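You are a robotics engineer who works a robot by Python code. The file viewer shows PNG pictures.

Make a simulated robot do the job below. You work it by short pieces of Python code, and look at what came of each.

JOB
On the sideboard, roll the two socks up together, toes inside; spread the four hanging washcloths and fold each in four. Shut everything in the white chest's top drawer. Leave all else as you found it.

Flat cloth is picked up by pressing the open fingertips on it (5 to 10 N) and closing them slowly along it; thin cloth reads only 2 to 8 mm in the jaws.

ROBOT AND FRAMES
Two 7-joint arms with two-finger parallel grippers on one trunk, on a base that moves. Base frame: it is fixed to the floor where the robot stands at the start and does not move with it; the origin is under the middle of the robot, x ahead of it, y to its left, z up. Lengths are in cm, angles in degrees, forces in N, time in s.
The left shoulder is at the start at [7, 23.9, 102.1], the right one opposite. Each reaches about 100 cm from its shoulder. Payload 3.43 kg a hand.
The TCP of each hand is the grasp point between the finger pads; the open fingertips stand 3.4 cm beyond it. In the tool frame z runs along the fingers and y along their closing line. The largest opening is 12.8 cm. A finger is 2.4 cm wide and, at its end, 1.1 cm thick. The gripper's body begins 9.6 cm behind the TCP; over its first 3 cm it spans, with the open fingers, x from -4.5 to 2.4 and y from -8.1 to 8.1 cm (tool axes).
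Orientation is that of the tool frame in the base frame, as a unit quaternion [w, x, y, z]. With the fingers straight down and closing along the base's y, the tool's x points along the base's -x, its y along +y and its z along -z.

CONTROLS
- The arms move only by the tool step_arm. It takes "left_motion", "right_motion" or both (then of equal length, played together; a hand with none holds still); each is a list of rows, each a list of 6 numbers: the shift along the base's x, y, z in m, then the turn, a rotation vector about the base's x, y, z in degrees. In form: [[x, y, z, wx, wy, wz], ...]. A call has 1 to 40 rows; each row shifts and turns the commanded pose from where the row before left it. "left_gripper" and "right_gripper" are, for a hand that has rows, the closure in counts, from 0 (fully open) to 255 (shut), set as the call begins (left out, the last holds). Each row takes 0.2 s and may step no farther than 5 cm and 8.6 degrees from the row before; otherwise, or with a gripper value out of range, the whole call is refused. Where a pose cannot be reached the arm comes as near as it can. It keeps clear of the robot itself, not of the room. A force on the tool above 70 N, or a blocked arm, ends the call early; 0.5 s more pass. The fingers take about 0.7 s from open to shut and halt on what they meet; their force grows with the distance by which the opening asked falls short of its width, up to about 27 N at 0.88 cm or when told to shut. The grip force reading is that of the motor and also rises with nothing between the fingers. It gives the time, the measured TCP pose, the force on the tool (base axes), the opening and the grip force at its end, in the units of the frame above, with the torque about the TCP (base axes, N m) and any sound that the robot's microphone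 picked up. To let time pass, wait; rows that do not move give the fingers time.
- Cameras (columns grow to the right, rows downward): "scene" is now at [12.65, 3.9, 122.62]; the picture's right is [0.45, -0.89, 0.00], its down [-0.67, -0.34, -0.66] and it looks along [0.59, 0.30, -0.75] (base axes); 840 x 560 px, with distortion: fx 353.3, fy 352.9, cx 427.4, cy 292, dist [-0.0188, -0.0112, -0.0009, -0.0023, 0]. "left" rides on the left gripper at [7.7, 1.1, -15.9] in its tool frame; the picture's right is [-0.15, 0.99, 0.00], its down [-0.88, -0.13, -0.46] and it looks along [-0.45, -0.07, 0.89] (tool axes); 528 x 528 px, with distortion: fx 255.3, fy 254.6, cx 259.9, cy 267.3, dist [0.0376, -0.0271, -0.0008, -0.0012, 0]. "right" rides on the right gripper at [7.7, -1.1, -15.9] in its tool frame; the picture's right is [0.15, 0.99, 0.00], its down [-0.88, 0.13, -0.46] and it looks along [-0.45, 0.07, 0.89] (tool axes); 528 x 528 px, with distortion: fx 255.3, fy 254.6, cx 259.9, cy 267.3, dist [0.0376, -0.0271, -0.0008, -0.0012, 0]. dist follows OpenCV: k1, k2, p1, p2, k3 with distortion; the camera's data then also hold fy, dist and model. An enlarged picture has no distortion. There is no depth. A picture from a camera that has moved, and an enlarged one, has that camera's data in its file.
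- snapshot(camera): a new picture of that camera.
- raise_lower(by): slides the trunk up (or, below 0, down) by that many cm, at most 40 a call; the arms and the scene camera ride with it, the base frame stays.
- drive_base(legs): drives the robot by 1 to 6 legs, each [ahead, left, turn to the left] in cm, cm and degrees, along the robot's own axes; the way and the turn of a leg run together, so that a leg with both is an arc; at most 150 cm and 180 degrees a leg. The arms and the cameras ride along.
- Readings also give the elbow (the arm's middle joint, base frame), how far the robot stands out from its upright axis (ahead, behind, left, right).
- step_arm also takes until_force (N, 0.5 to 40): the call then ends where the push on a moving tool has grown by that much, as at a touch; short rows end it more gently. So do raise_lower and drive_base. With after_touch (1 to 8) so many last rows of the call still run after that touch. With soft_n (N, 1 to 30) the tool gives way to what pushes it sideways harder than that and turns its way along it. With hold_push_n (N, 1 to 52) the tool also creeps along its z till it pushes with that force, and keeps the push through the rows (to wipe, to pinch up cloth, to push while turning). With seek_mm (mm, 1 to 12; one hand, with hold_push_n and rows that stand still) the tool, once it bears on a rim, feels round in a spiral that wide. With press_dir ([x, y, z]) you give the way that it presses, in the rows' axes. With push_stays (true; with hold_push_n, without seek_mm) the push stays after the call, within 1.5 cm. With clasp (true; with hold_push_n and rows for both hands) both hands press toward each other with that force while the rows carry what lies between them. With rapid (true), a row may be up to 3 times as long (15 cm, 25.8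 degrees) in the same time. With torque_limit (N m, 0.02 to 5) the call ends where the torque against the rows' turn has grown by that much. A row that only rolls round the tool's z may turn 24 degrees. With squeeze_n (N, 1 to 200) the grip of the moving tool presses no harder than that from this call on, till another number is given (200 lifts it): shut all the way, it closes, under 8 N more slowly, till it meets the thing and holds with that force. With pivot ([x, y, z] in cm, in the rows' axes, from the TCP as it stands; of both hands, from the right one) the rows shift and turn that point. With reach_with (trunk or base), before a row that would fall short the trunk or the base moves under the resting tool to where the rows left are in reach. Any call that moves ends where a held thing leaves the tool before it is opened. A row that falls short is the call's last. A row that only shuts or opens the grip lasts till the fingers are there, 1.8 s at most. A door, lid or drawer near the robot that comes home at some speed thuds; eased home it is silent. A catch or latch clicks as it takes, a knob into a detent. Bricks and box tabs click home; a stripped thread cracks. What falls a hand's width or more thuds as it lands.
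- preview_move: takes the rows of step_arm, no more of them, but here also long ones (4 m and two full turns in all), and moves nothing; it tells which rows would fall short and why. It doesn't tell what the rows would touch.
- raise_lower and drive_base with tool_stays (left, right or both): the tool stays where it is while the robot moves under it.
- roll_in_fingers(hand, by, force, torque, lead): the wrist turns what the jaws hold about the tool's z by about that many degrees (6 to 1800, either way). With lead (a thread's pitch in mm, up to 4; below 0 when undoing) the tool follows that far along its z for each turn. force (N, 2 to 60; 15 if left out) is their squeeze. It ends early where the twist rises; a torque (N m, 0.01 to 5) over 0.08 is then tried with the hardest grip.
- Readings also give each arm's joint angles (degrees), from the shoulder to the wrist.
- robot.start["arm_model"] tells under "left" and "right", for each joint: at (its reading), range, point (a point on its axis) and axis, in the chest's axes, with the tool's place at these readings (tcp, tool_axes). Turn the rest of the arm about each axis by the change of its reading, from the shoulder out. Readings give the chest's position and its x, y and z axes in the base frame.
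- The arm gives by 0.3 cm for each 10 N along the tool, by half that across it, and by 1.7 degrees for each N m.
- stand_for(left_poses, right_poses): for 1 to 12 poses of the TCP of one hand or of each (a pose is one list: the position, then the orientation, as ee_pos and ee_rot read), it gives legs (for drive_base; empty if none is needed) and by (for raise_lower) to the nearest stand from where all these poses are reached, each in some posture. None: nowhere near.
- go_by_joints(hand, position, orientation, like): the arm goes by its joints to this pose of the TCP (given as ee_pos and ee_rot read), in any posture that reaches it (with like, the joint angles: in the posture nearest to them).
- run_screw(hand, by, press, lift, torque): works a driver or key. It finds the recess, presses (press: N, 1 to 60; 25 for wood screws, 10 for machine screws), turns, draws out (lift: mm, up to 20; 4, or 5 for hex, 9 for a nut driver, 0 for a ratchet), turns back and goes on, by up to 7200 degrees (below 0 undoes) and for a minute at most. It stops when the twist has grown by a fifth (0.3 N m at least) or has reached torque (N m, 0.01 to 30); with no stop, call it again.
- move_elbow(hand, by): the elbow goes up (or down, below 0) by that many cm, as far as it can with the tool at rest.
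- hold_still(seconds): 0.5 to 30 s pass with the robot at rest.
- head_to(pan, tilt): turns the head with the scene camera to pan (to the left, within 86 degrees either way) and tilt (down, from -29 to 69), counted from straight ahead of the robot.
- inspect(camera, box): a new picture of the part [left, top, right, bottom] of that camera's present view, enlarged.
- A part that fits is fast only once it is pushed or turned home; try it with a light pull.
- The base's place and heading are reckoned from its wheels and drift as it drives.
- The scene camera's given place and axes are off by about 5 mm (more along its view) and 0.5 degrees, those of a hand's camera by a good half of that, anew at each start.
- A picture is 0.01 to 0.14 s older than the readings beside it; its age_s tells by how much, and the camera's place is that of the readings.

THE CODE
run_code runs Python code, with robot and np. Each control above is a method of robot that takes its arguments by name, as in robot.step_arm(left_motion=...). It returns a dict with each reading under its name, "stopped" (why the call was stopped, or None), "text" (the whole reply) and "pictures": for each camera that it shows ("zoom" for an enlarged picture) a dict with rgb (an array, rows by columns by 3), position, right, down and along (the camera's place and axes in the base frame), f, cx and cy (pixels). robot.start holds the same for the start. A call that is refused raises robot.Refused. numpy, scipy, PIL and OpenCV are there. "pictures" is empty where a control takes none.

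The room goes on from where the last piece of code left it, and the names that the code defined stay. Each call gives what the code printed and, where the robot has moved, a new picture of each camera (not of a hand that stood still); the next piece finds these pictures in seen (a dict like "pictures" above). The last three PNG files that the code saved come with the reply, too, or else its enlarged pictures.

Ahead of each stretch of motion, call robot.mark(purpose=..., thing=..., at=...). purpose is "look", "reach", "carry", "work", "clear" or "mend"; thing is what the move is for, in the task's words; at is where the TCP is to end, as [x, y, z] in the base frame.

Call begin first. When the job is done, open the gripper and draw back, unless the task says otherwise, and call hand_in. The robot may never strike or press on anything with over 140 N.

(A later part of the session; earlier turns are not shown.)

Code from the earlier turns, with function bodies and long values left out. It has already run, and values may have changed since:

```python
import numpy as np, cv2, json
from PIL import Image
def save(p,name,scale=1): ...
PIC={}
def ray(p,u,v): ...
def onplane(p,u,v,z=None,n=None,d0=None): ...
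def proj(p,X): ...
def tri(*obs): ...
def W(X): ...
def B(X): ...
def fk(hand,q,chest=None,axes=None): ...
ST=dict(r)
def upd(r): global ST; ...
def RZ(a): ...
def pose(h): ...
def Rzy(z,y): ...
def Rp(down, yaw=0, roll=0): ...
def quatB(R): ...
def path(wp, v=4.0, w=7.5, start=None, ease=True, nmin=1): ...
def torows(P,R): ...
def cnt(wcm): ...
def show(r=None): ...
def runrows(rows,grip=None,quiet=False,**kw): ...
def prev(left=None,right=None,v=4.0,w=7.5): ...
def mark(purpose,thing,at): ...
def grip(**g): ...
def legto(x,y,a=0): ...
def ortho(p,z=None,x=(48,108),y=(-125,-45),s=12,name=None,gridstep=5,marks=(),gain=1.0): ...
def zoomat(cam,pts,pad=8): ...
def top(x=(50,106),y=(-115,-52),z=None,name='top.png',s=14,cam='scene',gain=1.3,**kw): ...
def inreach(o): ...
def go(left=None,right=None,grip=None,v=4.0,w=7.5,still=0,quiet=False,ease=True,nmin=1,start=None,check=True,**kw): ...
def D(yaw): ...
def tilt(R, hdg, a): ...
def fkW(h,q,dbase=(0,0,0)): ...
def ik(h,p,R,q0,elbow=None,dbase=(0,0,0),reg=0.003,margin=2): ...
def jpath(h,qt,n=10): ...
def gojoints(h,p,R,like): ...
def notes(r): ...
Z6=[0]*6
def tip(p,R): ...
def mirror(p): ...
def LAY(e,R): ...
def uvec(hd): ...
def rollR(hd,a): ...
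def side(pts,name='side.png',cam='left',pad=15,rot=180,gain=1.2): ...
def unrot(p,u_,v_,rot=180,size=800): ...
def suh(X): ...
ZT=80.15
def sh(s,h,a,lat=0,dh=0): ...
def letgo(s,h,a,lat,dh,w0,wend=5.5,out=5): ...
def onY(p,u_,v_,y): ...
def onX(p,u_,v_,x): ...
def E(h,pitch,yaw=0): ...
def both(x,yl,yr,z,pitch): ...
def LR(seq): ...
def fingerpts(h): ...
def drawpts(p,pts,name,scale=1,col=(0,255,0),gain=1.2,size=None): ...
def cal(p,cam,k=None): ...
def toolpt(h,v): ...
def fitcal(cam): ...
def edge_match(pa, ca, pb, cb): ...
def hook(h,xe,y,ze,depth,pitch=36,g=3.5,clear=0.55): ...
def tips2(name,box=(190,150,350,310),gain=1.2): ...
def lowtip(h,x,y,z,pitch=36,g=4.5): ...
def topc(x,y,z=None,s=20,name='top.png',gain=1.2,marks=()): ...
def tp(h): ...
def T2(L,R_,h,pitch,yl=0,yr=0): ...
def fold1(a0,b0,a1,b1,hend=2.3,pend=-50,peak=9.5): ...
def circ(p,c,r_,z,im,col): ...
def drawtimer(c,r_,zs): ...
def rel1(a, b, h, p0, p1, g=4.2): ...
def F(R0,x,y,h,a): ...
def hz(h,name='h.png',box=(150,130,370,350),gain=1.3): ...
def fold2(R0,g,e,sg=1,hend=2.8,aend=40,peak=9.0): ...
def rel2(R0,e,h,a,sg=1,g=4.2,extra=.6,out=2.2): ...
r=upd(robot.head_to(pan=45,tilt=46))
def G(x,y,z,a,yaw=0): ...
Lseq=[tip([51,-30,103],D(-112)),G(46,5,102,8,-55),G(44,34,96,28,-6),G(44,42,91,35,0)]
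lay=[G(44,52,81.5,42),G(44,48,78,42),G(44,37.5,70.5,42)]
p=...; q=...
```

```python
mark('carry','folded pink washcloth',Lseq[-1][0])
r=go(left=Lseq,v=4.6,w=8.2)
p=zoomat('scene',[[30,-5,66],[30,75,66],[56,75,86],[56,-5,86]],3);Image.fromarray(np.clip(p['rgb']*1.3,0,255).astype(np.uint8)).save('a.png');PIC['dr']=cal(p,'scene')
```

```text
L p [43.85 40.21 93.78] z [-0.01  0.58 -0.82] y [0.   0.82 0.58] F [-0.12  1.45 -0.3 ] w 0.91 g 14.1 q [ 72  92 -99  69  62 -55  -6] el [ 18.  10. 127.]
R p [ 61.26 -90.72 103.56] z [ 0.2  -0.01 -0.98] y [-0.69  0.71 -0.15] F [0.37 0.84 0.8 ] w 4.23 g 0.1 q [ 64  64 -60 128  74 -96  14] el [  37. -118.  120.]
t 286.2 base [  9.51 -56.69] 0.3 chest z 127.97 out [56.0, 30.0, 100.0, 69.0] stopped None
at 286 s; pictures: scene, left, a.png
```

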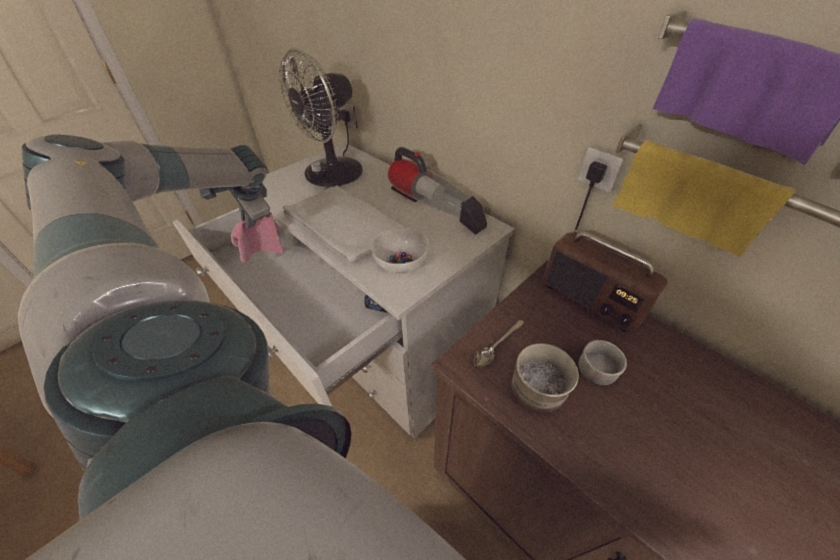

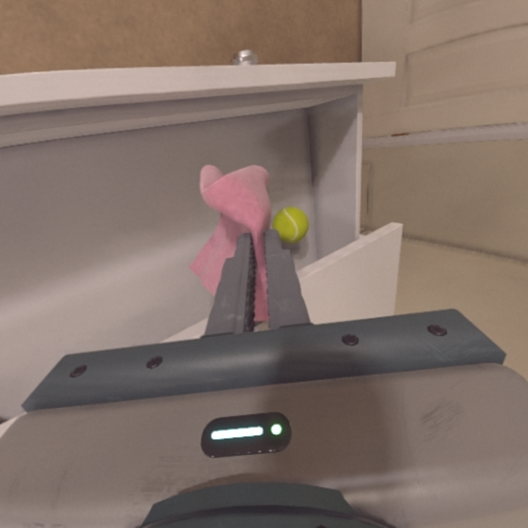

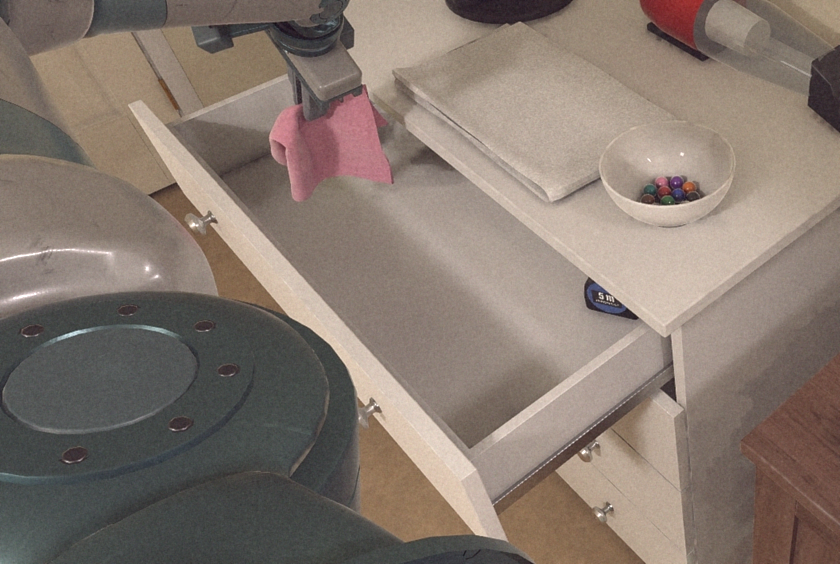

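```python
S={k:cal(robot.snapshot(camera=k)['pictures'][k],k) for k in ('scene','left')}
dr=PIC['dr']
def tW(*o):
    X,e=tri(*o);return np.round(W(X),1),e
print('A',tW((dr,130,104),(S['left'],394,62)))
print('B',tW((dr,165,127),(S['left'],358,86)))
print('knob',tW((dr,192,225),(S['left'],245,55)))
hz('left',box=(230,40,430,280),gain=1.2)
p=cal(zoomat('scene',[[30,50,66],[30,75,66],[56,75,86],[56,50,86]],3),'scene');Image.fromarray(np.clip(p['rgb']*1.3,0,255).astype(np.uint8)).save('a.png');PIC['dr2']=p
```

```text
A (array([30.1, 71.7, 83.7]), [0.23, 0.23])
B (array([32. , 67.9, 81. ]), [0.2, 0.2])
knob (array([27.3, 54.2, 75. ]), [0.04, 0.04])
at 287 s; pictures: h.png, a.png
```

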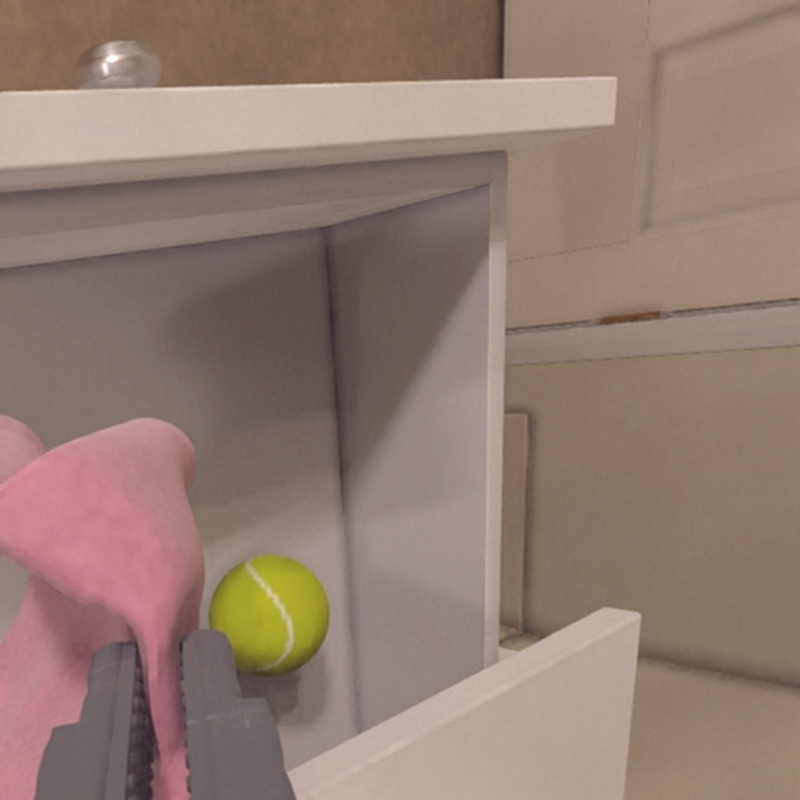

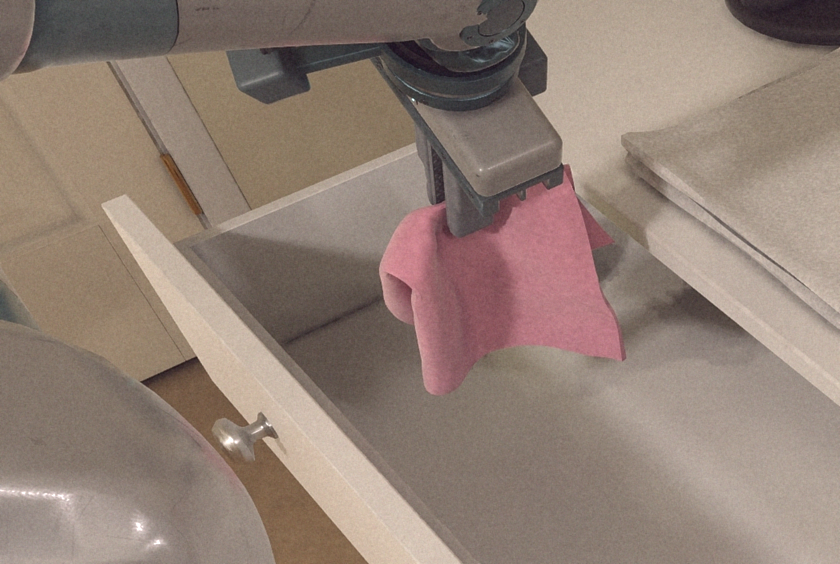

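```python
zl=PIC['zleft'];k=528/800;d2=PIC['dr2']
Ltop,e=tW((zl,490*k,184*k),(d2,190,250));print('inner top corner',Ltop,e)
print('panel corner',tW((zl,616*k,78*k),(d2,102,206)),tW((zl,616*k,124*k),(d2,126,195)))
for y in (Ltop[1],):
    print('floor corner',onY(zl,325*k,227*k,y),onY(zl,360*k,735*k,y),'scene line',onY(d2,284,344,y),onY(d2,380,303,y))
print('floor corner by x',onX(zl,325*k,227*k,Ltop[0]))
print('top front-left corner of the chest',onplane(zl,607*k,608*k,z=86.3),W(onplane(zl,607*k,608*k,z=86.3)),W(onplane(zl,640*k,615*k,z=86.3)), 'front-right',W(onplane(dr,667,325,z=86.3)))
print('ball',W(onplane(zl,268*k,615*k,z=71)))
print('tape',W(onplane(dr,600,295,z=70.5)),W(onplane(dr,586,305,z=68)),W(onplane(dr,635,320,z=68)))
print('right wall inner top',W(onplane(dr,470,447,z=81)),W(onplane(dr,645,320,z=81)))
```

```text
inner top corner [32.9 69.4 79.6] [0.05, 0.05]
panel corner (array([30. , 73.5, 82.7]), [0.12, 0.12]) (array([31.6, 73.3, 82.9]), [0.11, 0.11])
floor corner [32.89 69.4  69.59] [62.47 69.4  70.05] scene line [35.05 69.4  69.85] [42.38 69.4  69.63]
floor corner by x [32.9  69.32 69.67]
top front-left corner of the chest [36.47 78.02 86.3 ] [50.93 69.45 86.3 ] [52.19 72.44 86.3 ] front-right [53.64 -9.99 86.3 ]
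ball [51.53 61.78 71.  ]
tape [59.25 10.24 70.5 ] [58.08 12.13 68.  ] [60.9   5.65 68.  ]
right wall inner top [33.22 -4.39 81.  ] [55.22 -4.28 81.  ]
at 287 s; pictures: none, as the robot has not moved
```

```python
ZD=69.7
lay=[G(42.6,50.5,84,42),G(42.6,50.3,81,42),G(42.6,45.5,78.6,42),G(42.6,38.6,73,42),G(42.6,36.8,71.8,42)]
prev(left=lay)
mark('carry','folded pink washcloth',lay[-1][0])
r=go(left=lay,v=[3,1.8,1.8,2,1.2])
p=cal(zoomat('scene',[[32,28,68],[32,56,68],[54,56,80],[54,28,80]],3),'scene');Image.fromarray(np.clip(p['rgb']*1.3,0,255).astype(np.uint8)).save('a.png')
hz('left',box=(170,110,390,330),gain=1.1)
```

```text
9 rows: every row is in reach
L p [42.71 34.36 74.32] z [ 0.    0.66 -0.75] y [-0.    0.75  0.66] F [ 0.35  2.28 -0.5 ] w 0.91 g 13.9 q [  52   77 -111   66   42  -40   38] el [ 25.   8. 119.]
R p [ 61.27 -90.71 103.56] z [ 0.2  -0.01 -0.98] y [-0.69  0.71 -0.15] F [0.31 1.06 0.6 ] w 4.23 g 0.1 q [ 64  64 -60 128  74 -96  14] el [  37. -118.  120.]
t 291.2 base [  9.51 -56.69] 0.3 chest z 128.02 out [56.0, 30.0, 94.0, 69.0] stopped None
at 291 s; pictures: scene, left, a.png, h.png
```

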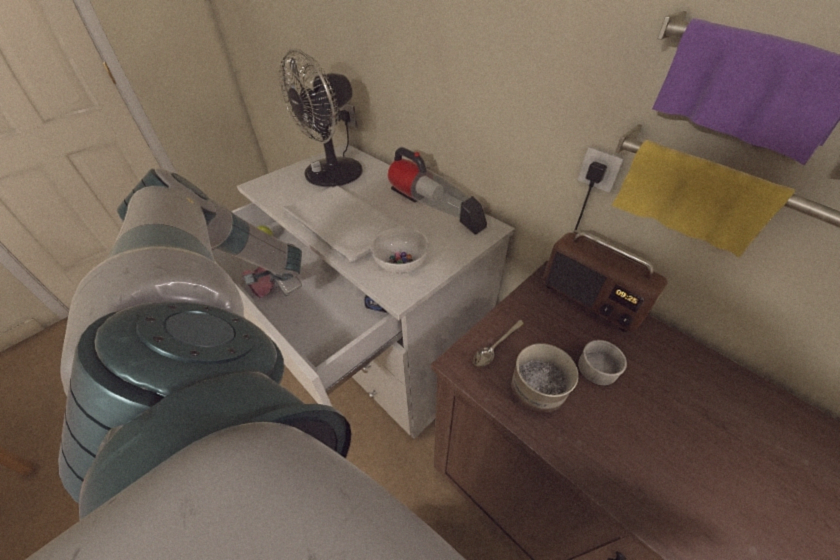

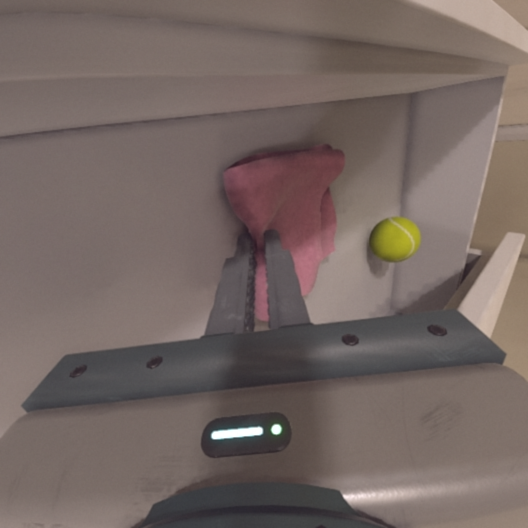

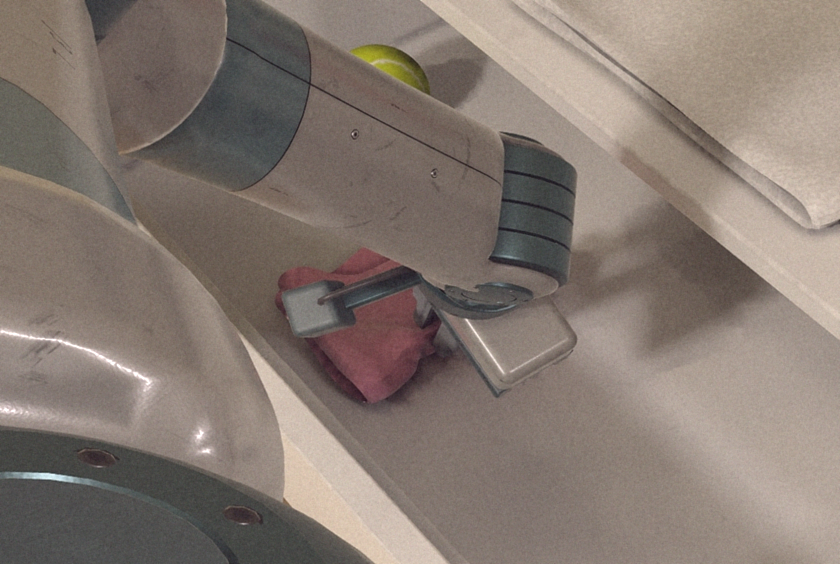

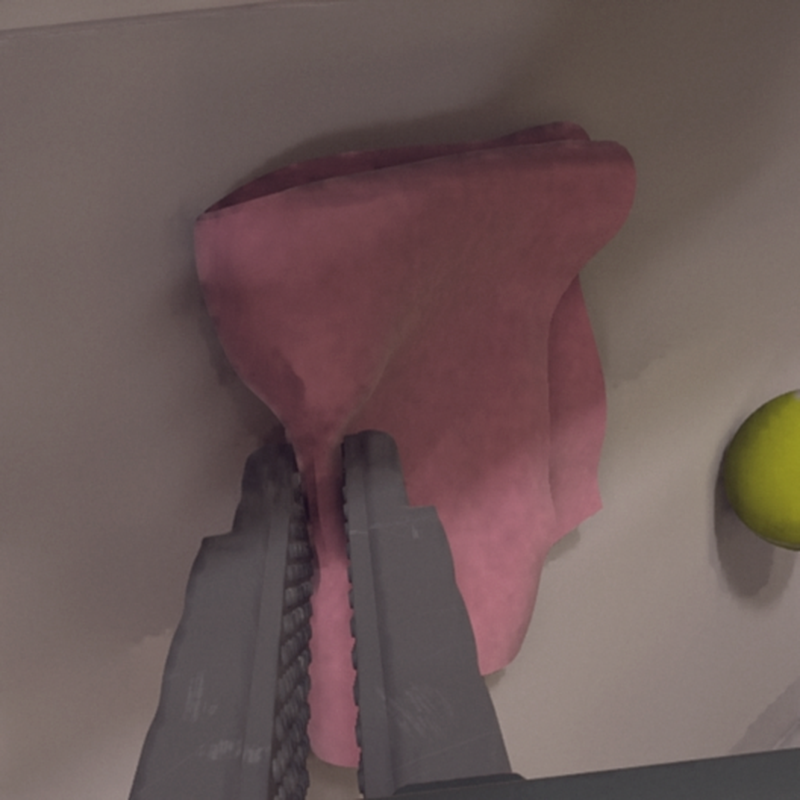

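```python
def reldr(x,y,z,a=42,g=4.6,w0=.9):
    k=(g-w0)/2;ny,nz=k*np.cos(np.radians(a)),k*np.sin(np.radians(a))
    return [G(x,y+ny-.3,z+nz,a)],[G(x,y+ny-3.3,z+nz+.8,a-3),G(x,y+ny-5,z+nz+6,a-8),G(x,y-5,z+15,a-14)]
s1,s2=reldr(42.6,36.8,71.8)
prev(left=s1+s2)
mark('clear','folded pink washcloth',s2[-1][0])
r=go(left=s1,grip={'left':4.6},nmin=2,still=1,quiet=True)
r=go(left=s2,v=[1.8,3,4])
p=cal(zoomat('scene',[[32,28,68],[32,56,68],[54,56,72],[54,28,72]],3),'scene');Image.fromarray(np.clip(p['rgb']*1.3,0,255).astype(np.uint8)).save('a.png')
p=cal(zoomat('left',[[33,30,70],[33,52,70],[53,52,70],[53,30,70]],3),'left');Image.fromarray(np.clip(p['rgb']*1.2,0,255).astype(np.uint8)).save('b.png')
raw=ortho(p,ZD+1,(30,56),(26,54),28,'top.png',gain=1.2)
```

```text
6 rows: every row is in reach
L p [42.6  30.22 89.77] z [ 0.    0.47 -0.88] y [0.   0.88 0.47] F [-0.53  1.43 -0.6 ] w 4.62 g 0.1 q [  70   96 -101   86   62  -57    6] el [ 15.  10. 128.]
R p [ 61.25 -90.74 103.56] z [ 0.2  -0.01 -0.98] y [-0.69  0.71 -0.15] F [0.17 1.39 0.8 ] w 4.23 g 0.1 q [ 64  63 -59 127  74 -97  14] el [  37. -118.  120.]
t 294.0 base [  9.51 -56.69] 0.3 chest z 127.91 out [56.0, 30.0, 92.0, 69.0] stopped None
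at 294 s; pictures: scene, left, a.png, b.png, top.png
```

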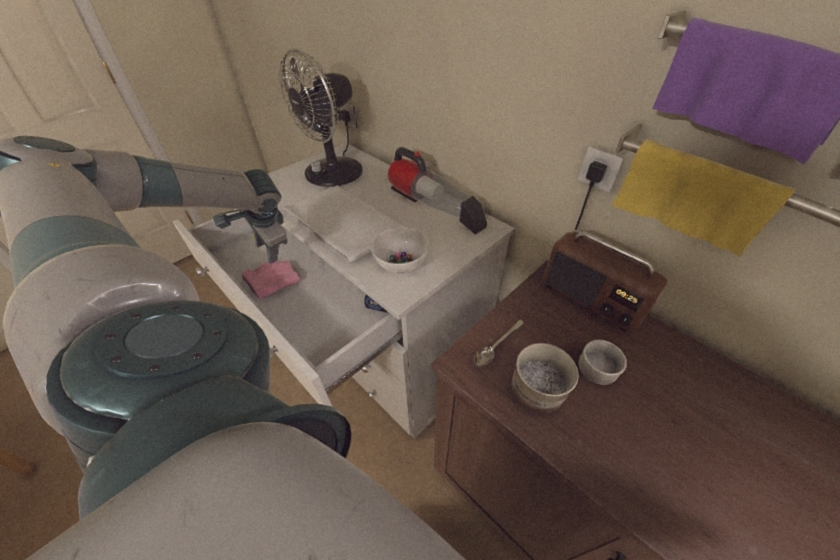

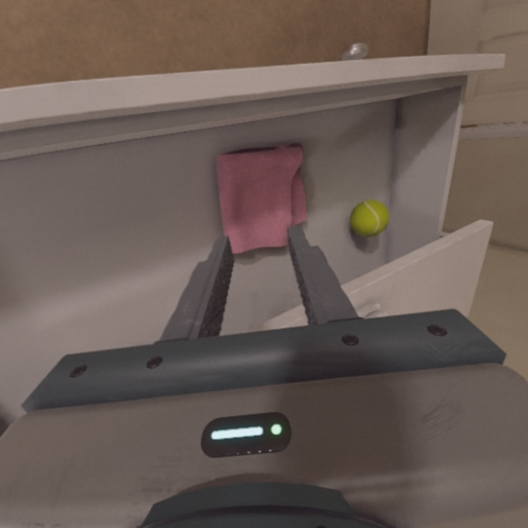

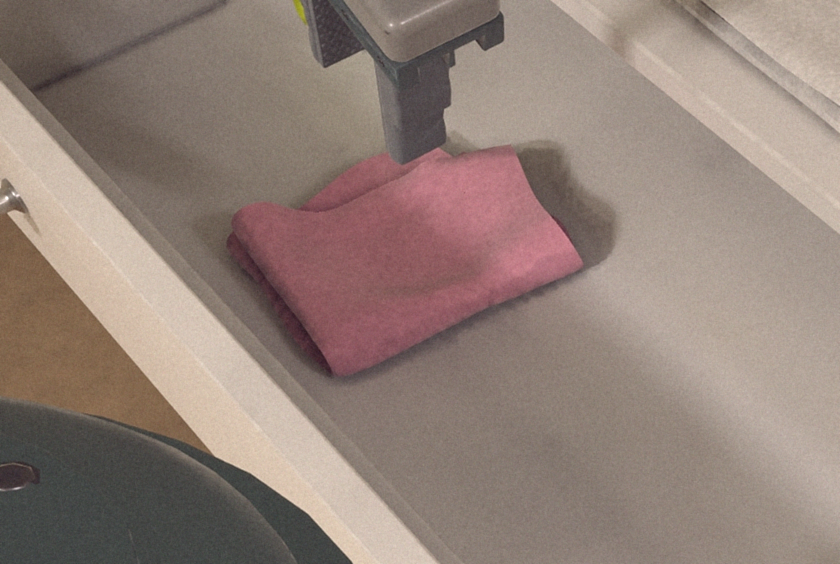

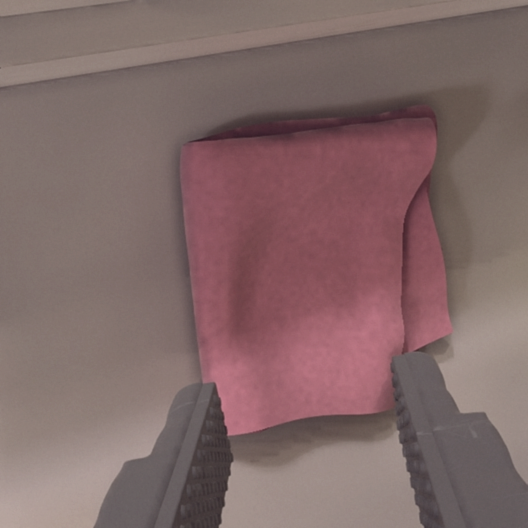

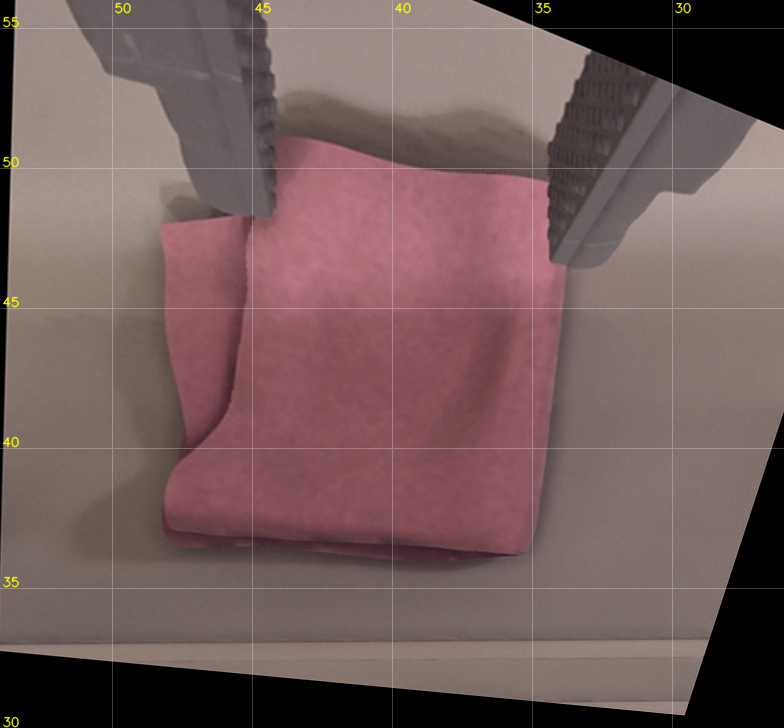

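```python
def EL(x,y,z,p,yaw=0): return tip([x,y,z],E('left',p,yaw))
def ER(x,y,z,p,yaw=0): return tip([x,y,z],E('right',p,yaw))
S0=cal(robot.snapshot(camera='scene')['pictures']['scene'],'scene')
PIC['y45']=cal(zoomat('scene',[[94,-30,105],[94,-62,105],[97,-30,122],[97,-62,122]],3),'scene')
print(onX(S0,614,204,94.2),onX(S0,738,253,94.2))
Lseq=[EL(54,14,100,-52,62),EL(72,-16,106,-20,28),EL(84,-33,107,12,6),EL(89,-36.5,107.3,29)]
Rseq=[ER(68,-85,103,-56,-18),ER(76,-72,107,-22,-4),ER(84,-61,107,10),ER(89,-57.2,107.5,29)]
prev(left=Lseq,right=Rseq,v=4.7,w=8.3)
for h,sq in(('left',Lseq),('right',Rseq)):
    q=np.array(ST[h+'_joint angles'])
    for p,R in sq:
        q,e,el=ik(h,p,R,q);print(h,q,e,el)
```

```text
[ 94.2  -34.39 108.56] [ 94.2  -57.91 109.14]
21 rows: every row is in reach
left [ 77.4  96.1 -90.2 120.2  46.  -78.6   4.2] 0.0 [ 15.  10. 128.]
left [ 73.3  61.9 -95.3 135.7   2.  -99.4  12.4] 0.0 [ 38.   3. 121.]
left [  69.8   41.8 -107.4  111.2  -40.8  -87.8   23.1] 0.0 [ 48.  -7. 115.]
left [  68.    32.6 -110.8   88.8  -58.1  -86.7   39.3] 0.0 [ 51. -12. 113.]
right [  70.3   51.5  -70.4  133.9   49.2 -103.9    0.3] 0.0 [  45. -112.  119.]
right [  69.3   37.2  -86.3  132.9    3.5 -100.    -1.1] 0.0 [  51. -104.  115.]
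right [  66.6   21.6 -101.7  105.5  -36.8  -91.8   12.4] 0.0 [ 54. -94. 111.]
right [  65.5   11.  -106.9   78.5  -53.2  -90.6   27.8] 0.0 [ 55. -86. 109.]
at 294 s; pictures: scene, 577_zoom.png
```

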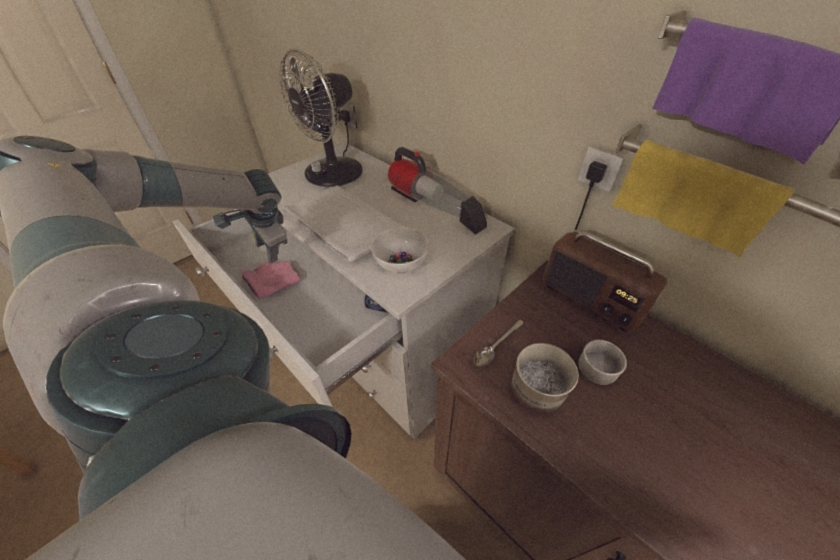

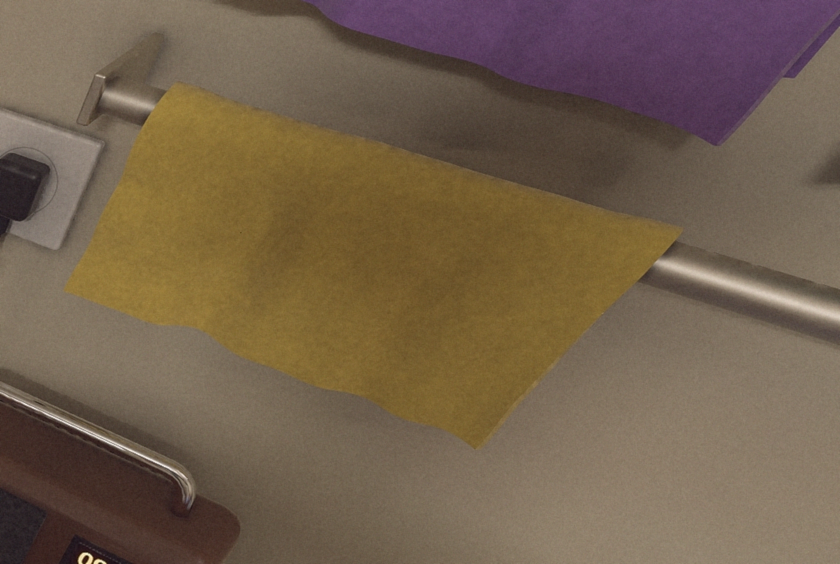

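```python
Lseq[-1]=EL(89.5,-36.2,107.8,29);Rseq[-1]=ER(89.5,-56.1,108.2,29)
mark('reach','yellow washcloth',Lseq[-1][0])
r=upd(robot.head_to(pan=12,tilt=42));notes(r)
r=go(left=Lseq,right=Rseq,v=[4.7,4.7,4,3],w=8.3,grip={'left':4.5,'right':4.5})
def look3(yl,yr,z,x=95):
    ims=[]
    for h,y in(('left',yl),('right',yr)):
        p=cal(zoomat(h,[[x-3,y+4,z-3],[x-3,y-4,z-3],[x+4,y+4,z+3],[x+4,y-4,z+3]],6),h);PIC['z'+h]=p;ims.append(np.clip(p['rgb']*1.2,0,255).astype(np.uint8))
    Image.fromarray(np.hstack(ims)).save('h.png')
    p=cal(zoomat('scene',[[x,yl+5,z-4],[x,yr-5,z-4],[x,yl+5,z+6],[x,yr-5,z+6]],3),'scene');PIC['zs']=p
    Image.fromarray(np.clip(p['rgb']*1.2,0,255).astype(np.uint8)).save('a.png')
look3(-36,-56,108.5)
```

```text
L p [ 86.52 -36.19 106.24] z [0.87 0.   0.49] y [-0.49  0.    0.87] F [ 1.75 -0.45 -1.3 ] w 4.62 g 0.0 q [  66   34 -107   90  -60  -85   38] el [ 50. -12. 112.]
R p [ 86.59 -56.29 106.42] z [0.88 0.01 0.48] y [ 0.48 -0.   -0.88] F [-0.43  0.39  2.3 ] w 4.55 g 0.0 q [  63   12 -100   79  -57  -86   24] el [ 54. -86. 108.]
t 301.0 base [  9.51 -56.69] 0.3 chest z 127.95 out [82.0, 30.0, 53.0, 37.0] stopped None
at 301 s; pictures: scene, right, left, h.png, a.png
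```

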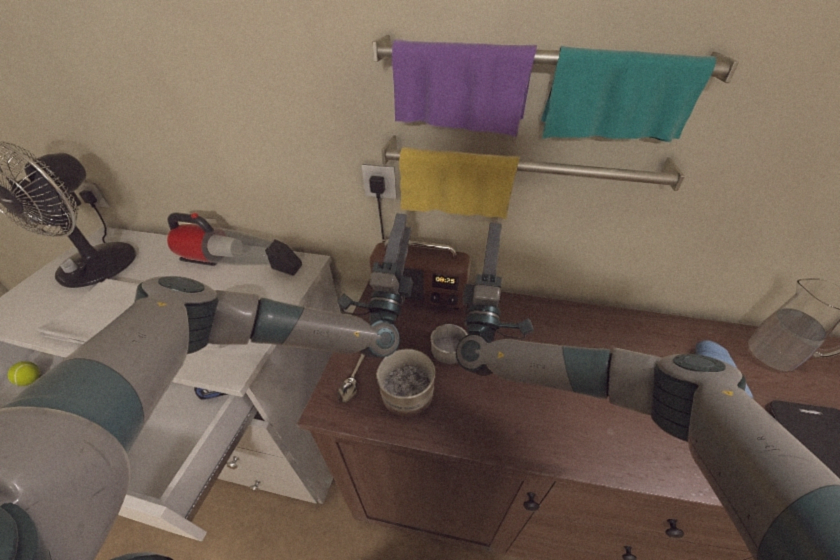

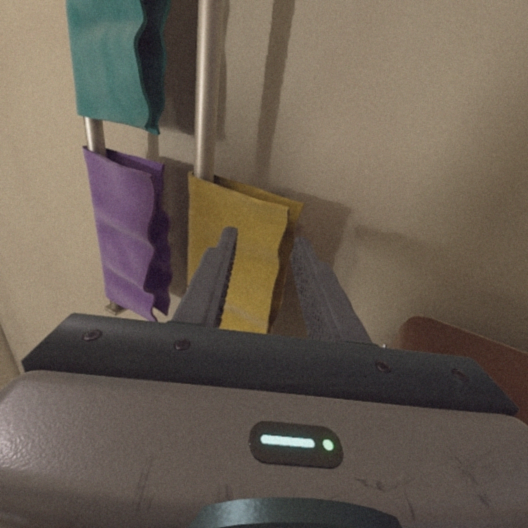

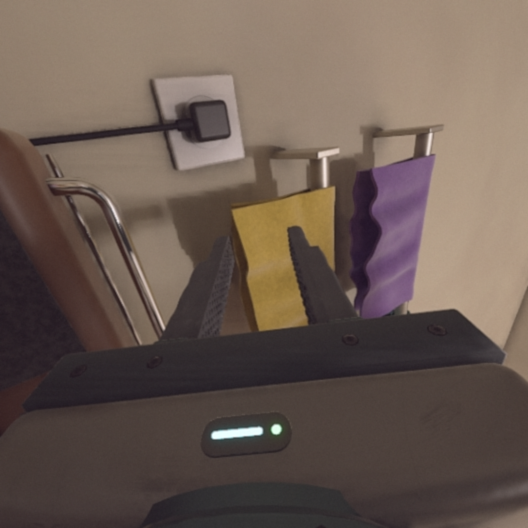

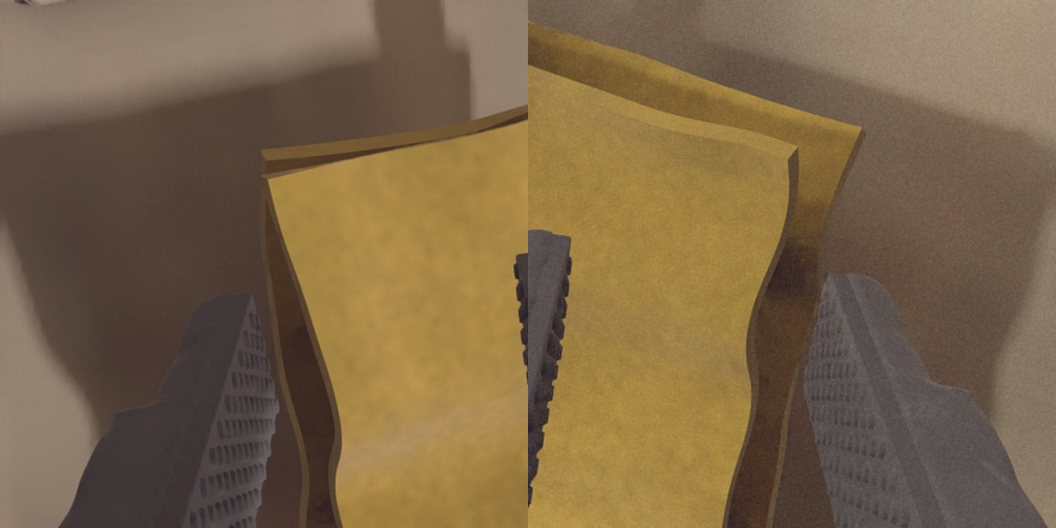

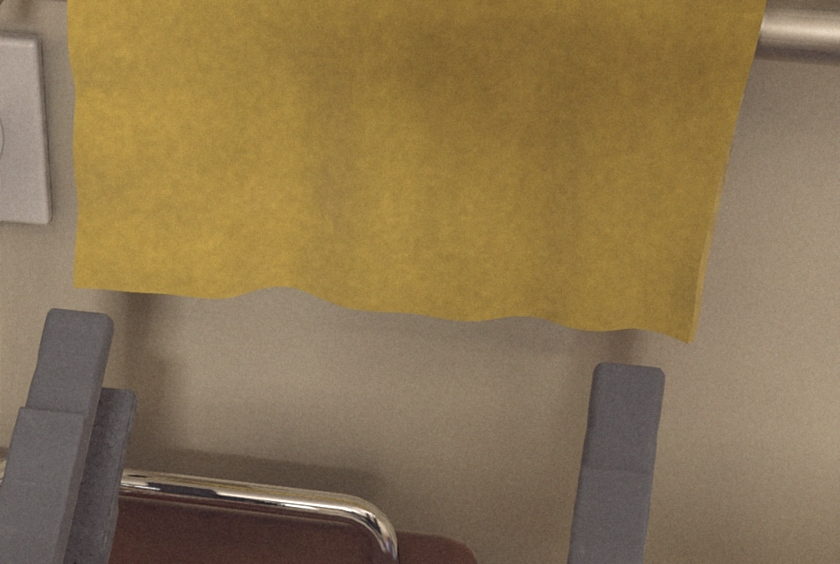

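```python
zl,zr,zs=PIC['zleft'],PIC['zright'],PIC['zs']
print('L',tW((zl,268,179),(zs,76,288)),'R',tW((zr,261,161),(zs,688,342)))
def edge3(ph,hp,ps,sp):
    sp=np.array(sp,float);t=np.linspace(0,len(sp)-1,200);S_=np.stack([np.interp(t,np.arange(len(sp)),sp[:,i]) for i in(0,1)],1)
    for u_,v_ in hp:
        best=min(((tri((ph,u_,v_),(ps,a,b))) for a,b in S_),key=lambda x:x[1][0]);print(np.round(W(best[0]),2),best[1][0])
sL=[(76,288),(130,292),(180,297),(222,298),(250,291),(282,287),(315,294)]
sR=[(688,342),(660,332),(635,328),(595,332),(560,323),(525,316),(480,321)]
edge3(zl,[(268,179),(285,235),(300,285),(320,350),(338,420)],zs,sL)
edge3(zr,[(261,161),(260,200),(248,250),(230,290),(220,345)],zs,sR)
print('back L',onY(zl,263,160,-34.3),'back R',onY(zr,333,130,-58.5), onY(zr,333,130,-59))
```

```text
L (array([ 94.4, -34.1, 107.9]), [0.01, 0.01]) R (array([ 94.2, -58.3, 108.5]), [0.06, 0.06])
[ 94.37 -34.12 107.94] 0.01
[ 94.26 -35.32 108.04] 0.01
[ 94.18 -36.47 108.13] 0.0
[ 94.02 -37.99 108.24] 0.0
[ 94.01 -39.77 108.36] 0.0
[ 94.29 -58.21 108.53] 0.0
[ 94.73 -57.26 108.54] 0.0
[ 94.7  -56.12 108.57] 0.01
[ 94.25 -55.24 108.63] 0.01
[ 94.31 -53.88 108.64] 0.01
back L [ 96.93 -34.3  108.89] back R [ 97.52 -58.5  108.15] [ 95.24 -59.   107.44]
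at 301 s; pictures: none, as the robot has not moved
```

```python
def slide(L,R_,pitch,d=2.0,cl=1.2):
    t=np.tan(np.radians(pitch));o=[]
    for dd,c_ in((-.8,cl+.15),(d,cl)):
        o.append(tuple(lowtip(h,e[0]+dd,e[1],e[2]-c_+dd*t,pitch,4.5) for h,e in(('left',L),('right',R_))))
    return o
eL,eR=(94.2,-35.9,108.1),(94.6,-56.5,108.55)
seq=slide(eL,eR,29)
mark('reach','yellow washcloth',seq[-1][0][0])
r=go(**LR(seq),v=[2,1.3])
tips2('t.png')
```

```text
L p [ 92.16 -35.84 108.27] z [0.87 0.   0.49] y [-0.49 -0.    0.87] F [ 1.49 -0.19 -1.4 ] w 4.62 g 0.1 q [  70   31 -106   81  -58  -78   42] el [ 52. -13. 114.]
R p [ 92.52 -56.58 108.79] z [ 0.87 -0.01  0.49] y [ 0.49  0.   -0.87] F [-0.88  0.68  2.5 ] w 4.55 g 0.0 q [ 65   9 -98  69 -56 -80  29] el [ 56. -84. 110.]
t 302.8 base [  9.51 -56.69] 0.3 chest z 127.91 out [88.0, 30.0, 52.0, 35.0] stopped None
at 303 s; pictures: scene, right, left, t.png
```

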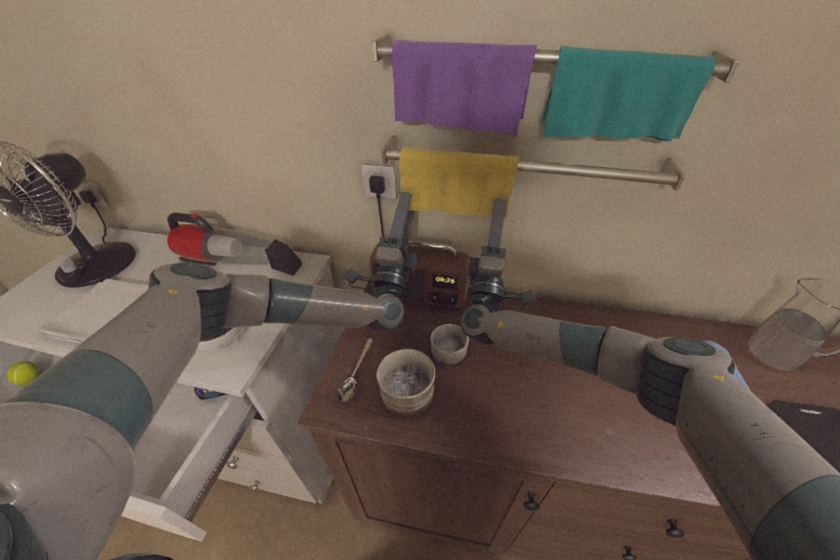

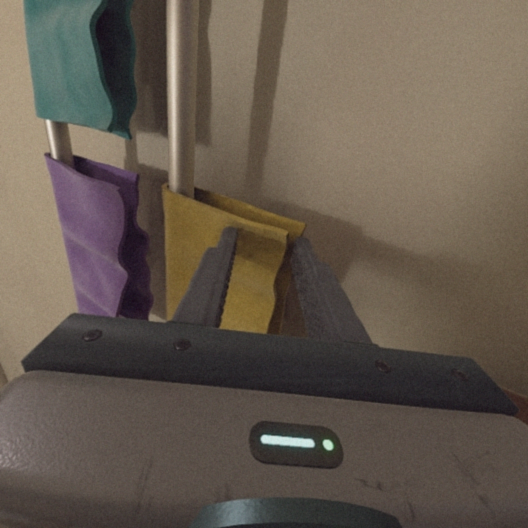

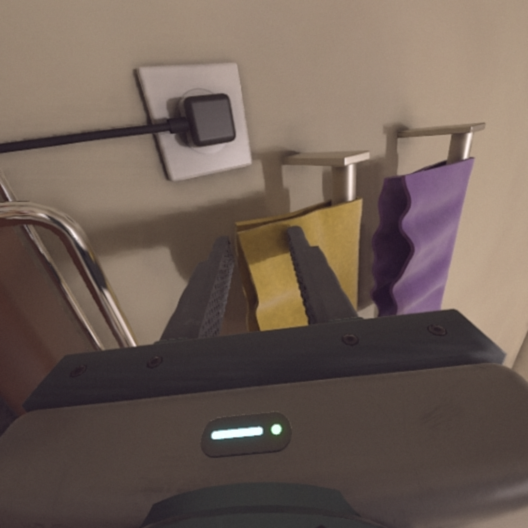

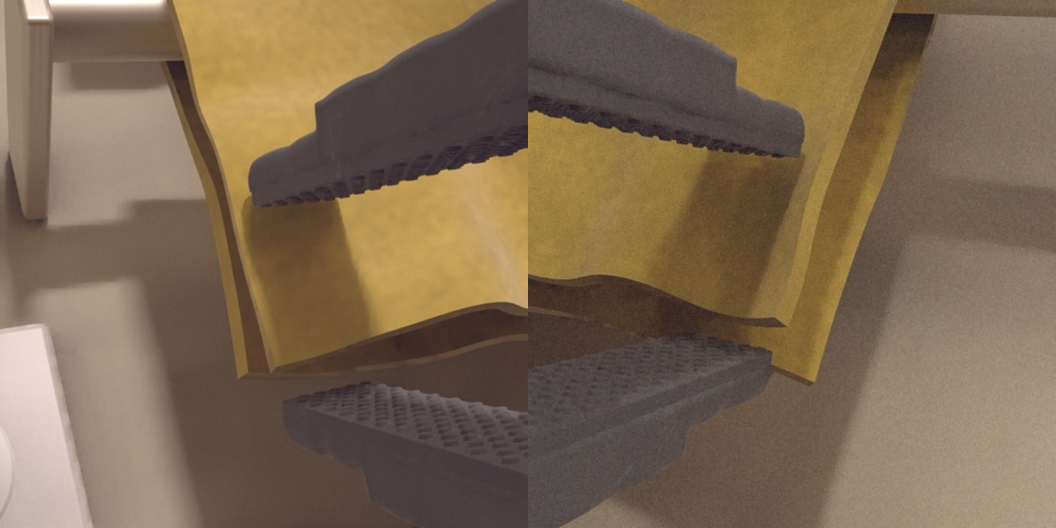

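```python
nl,nr=cal(PIC['zleft'],'left'),cal(PIC['zright'],'right')
print('front',tW((zl,268,179),(nl,527-368,276)))
print('back',tW((zl,266,160),(nl,527-374,247)),tW((zl,261,151),(nl,527-378,238)))
print('back R',tW((zr,333,130),(nr,384,527-(813-528))))
```

```text
front (array([ 94.3, -34.1, 107.9]), [0.0, 0.0])
back (array([ 97.4, -34.4, 109.1]), [0.02, 0.02]) (array([ 97.7, -34.3, 109.2]), [0.01, 0.01])
back R (array([ 98.5, -58.3, 108.4]), [0.05, 0.05])
at 303 s; pictures: none, as the robot has not moved
```

```python
def closeup(dz=.8,dx=.2):
    row=list(B([dx/3,0,dz/3])/100)+[0,0,0]
    return runrows({h:[row]*3+[Z6]*3 for h in('left','right')},{'left':0,'right':0},squeeze_n=20)
mark('reach','yellow washcloth',pose('left')[0]+[.2,0,.8])
r=closeup()
tips2('t.png')
yl0,yr0=tp('left')[1],tp('right')[1]
def BB(x,dy,z,p,wd=0): return both(x,yl0+dy+wd/2,yr0+dy-wd/2,z,p)
seq=[BB(88,0,113,22,.2),BB(79,-3,115,17,.5),BB(70,-9,116,10,.8)]
prev(**LR(seq))
```

```text
L p [ 92.41 -35.92 109.12] z [ 0.88 -0.    0.48] y [-0.48  0.    0.88] F [ 1.79 -0.25 -1.6 ] w 0.32 g 22.0 q [  70   31 -105   82  -57  -77   41] el [ 52. -13. 114.]
R p [ 92.74 -56.54 109.57] z [ 0.87 -0.    0.48] y [ 0.48 -0.   -0.87] F [-0.43  0.9   2.2 ] w 0.32 g 17.0 q [ 66   9 -98  70 -55 -80  28] el [ 56. -84. 110.]
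t 304.5 base [  9.51 -56.69] 0.3 chest z 127.94 out [87.0, 30.0, 52.0, 35.0] stopped None
9 rows: every row is in reach
at 305 s; pictures: scene, right, left, t.png
```

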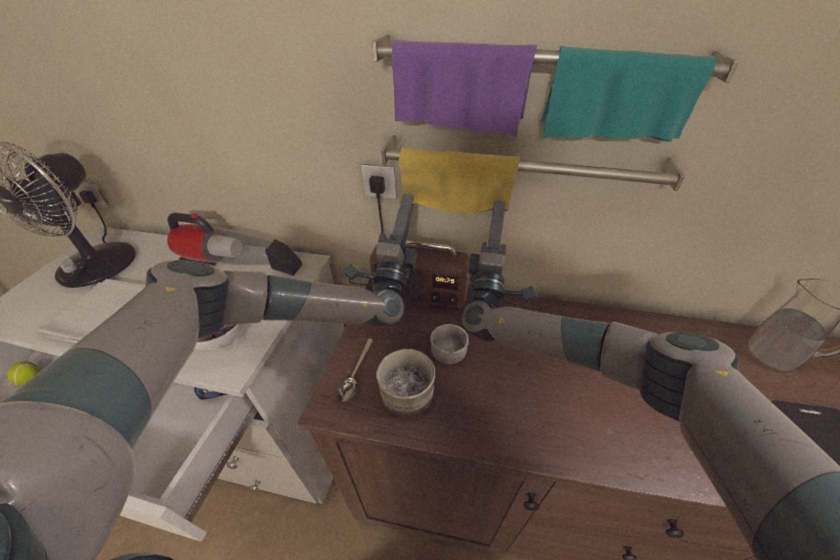

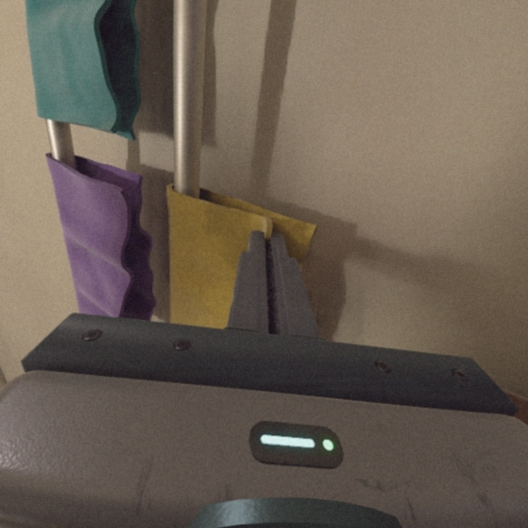

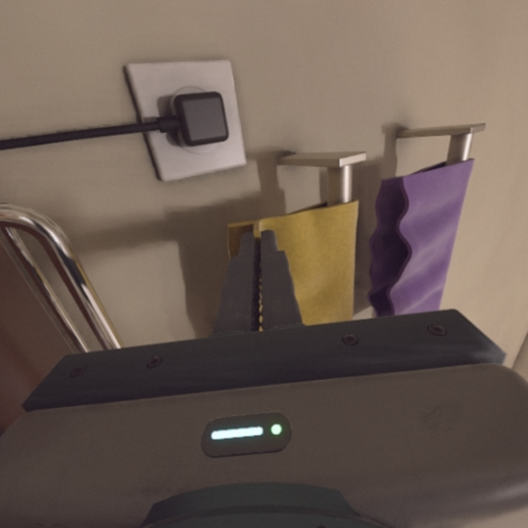

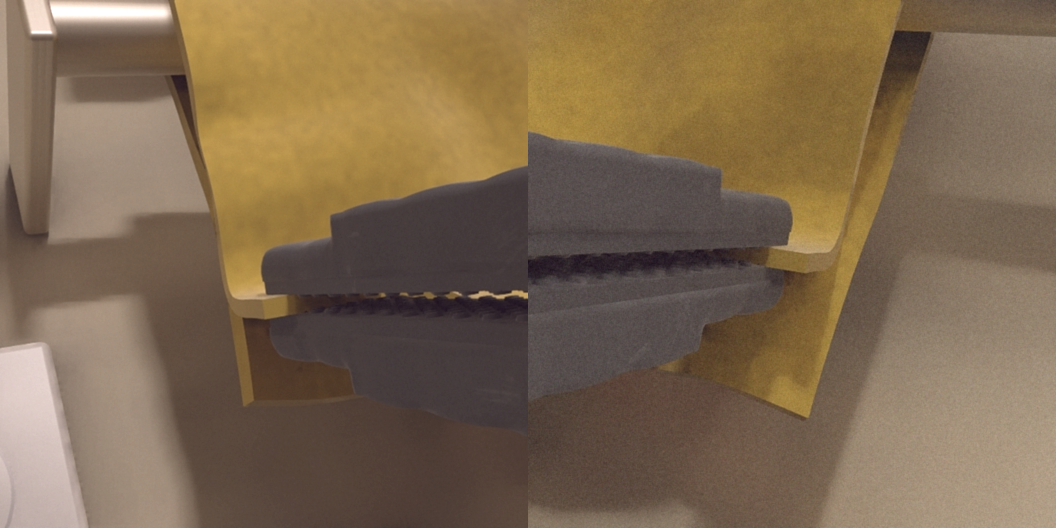

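```python
seq=[BB(88,0,113,22,.2),BB(79,-3,115,17,.5),BB(69.7,-9.5,116,10,.9),BB(71,-18.5,115,0,1.1),BB(78,-22.8,111.5,-14,1.2)]
prev(**LR(seq))
mark('carry','yellow washcloth',seq[-1][0][0])
r=go(**LR(seq),v=[2.6,2.8,2.8,3,2.6])
p=zoomat('scene',[[78,-54,114],[78,-86,114],[78,-54,84],[78,-86,84]]);Image.fromarray(p['rgb']).save('a.png');PIC['zs']=cal(p,'scene')
```

```text
13 rows: right hand would fall short: row 10 (row 10: joint 4 at its end (1 is at the shoulder); short by 2.1 cm and 2.0 degrees; another posture of the arm reaches the last pose; with reach_with the robot looks for a place from which the rows are in reach)
Traceback (most recent call last):
  File "code117", line 4, in <module>
    r=go(**LR(seq),v=[2.6,2.8,2.8,3,2.6])
  File "code15", line 13, in go
    if not ok: raise RuntimeError('not moved: '+t)
               ^^^^^^^^^^^^^^^^^^^^^^^^^^^^^^^^^^^
RuntimeError: not moved: right hand would fall short: row 14, 15 (row 14: joint 4 at its end (1 is at the shoulder); short by 0.6 cm and 1.0 degrees; another posture of the arm reaches the last pose; with reach_with the robot looks for a place from which the rows are in reach)
at 305 s; pictures: scene
```

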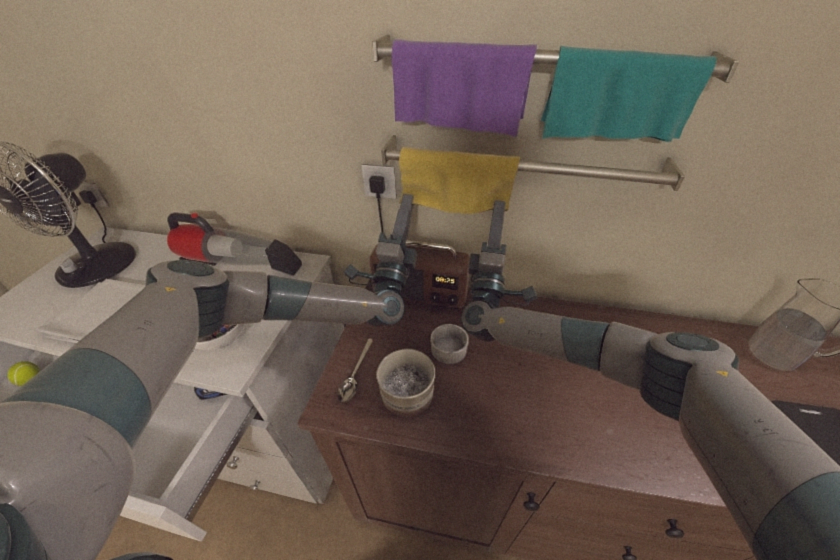

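```python
seq=[BB(88,0,113,22,.2),BB(79,-3,115,17,.5),BB(69.8,-9.5,116,11,.9),BB(73,-18,114.5,4,1.1),BB(79,-22.8,111,-12,1.2)]
mark('carry','yellow washcloth',seq[-1][0][0])
r=go(**LR(seq),v=[2.6,2.8,2.8,3,2.6])
p=zoomat('scene',[[78,-54,114],[78,-86,114],[78,-54,84],[78,-86,84]]);Image.fromarray(p['rgb']).save('a.png');PIC['zs']=cal(p,'scene')
```

```text
L p [ 75.64 -58.11 111.64] z [ 0.98 -0.   -0.21] y [ 0.21 -0.    0.98] F [ 0.12 -2.47 -2.6 ] w 0.32 g 17.1 q [ 56  13 -72 119 -18 -99 -22] el [ 52. -26. 105.]
R p [ 75.62 -79.94 111.69] z [ 0.98 -0.   -0.2 ] y [-0.2   0.01 -0.98] F [-0.36  1.29  1.9 ] w 0.32 g 16.4 q [ 58  51 -72 134  -7 -81  -9] el [  43. -112.  113.]
t 309.7 base [  9.51 -56.69] 0.3 chest z 127.98 out [70.0, 30.0, 38.0, 63.0] stopped None
at 310 s; pictures: scene, right, left, a.png
```

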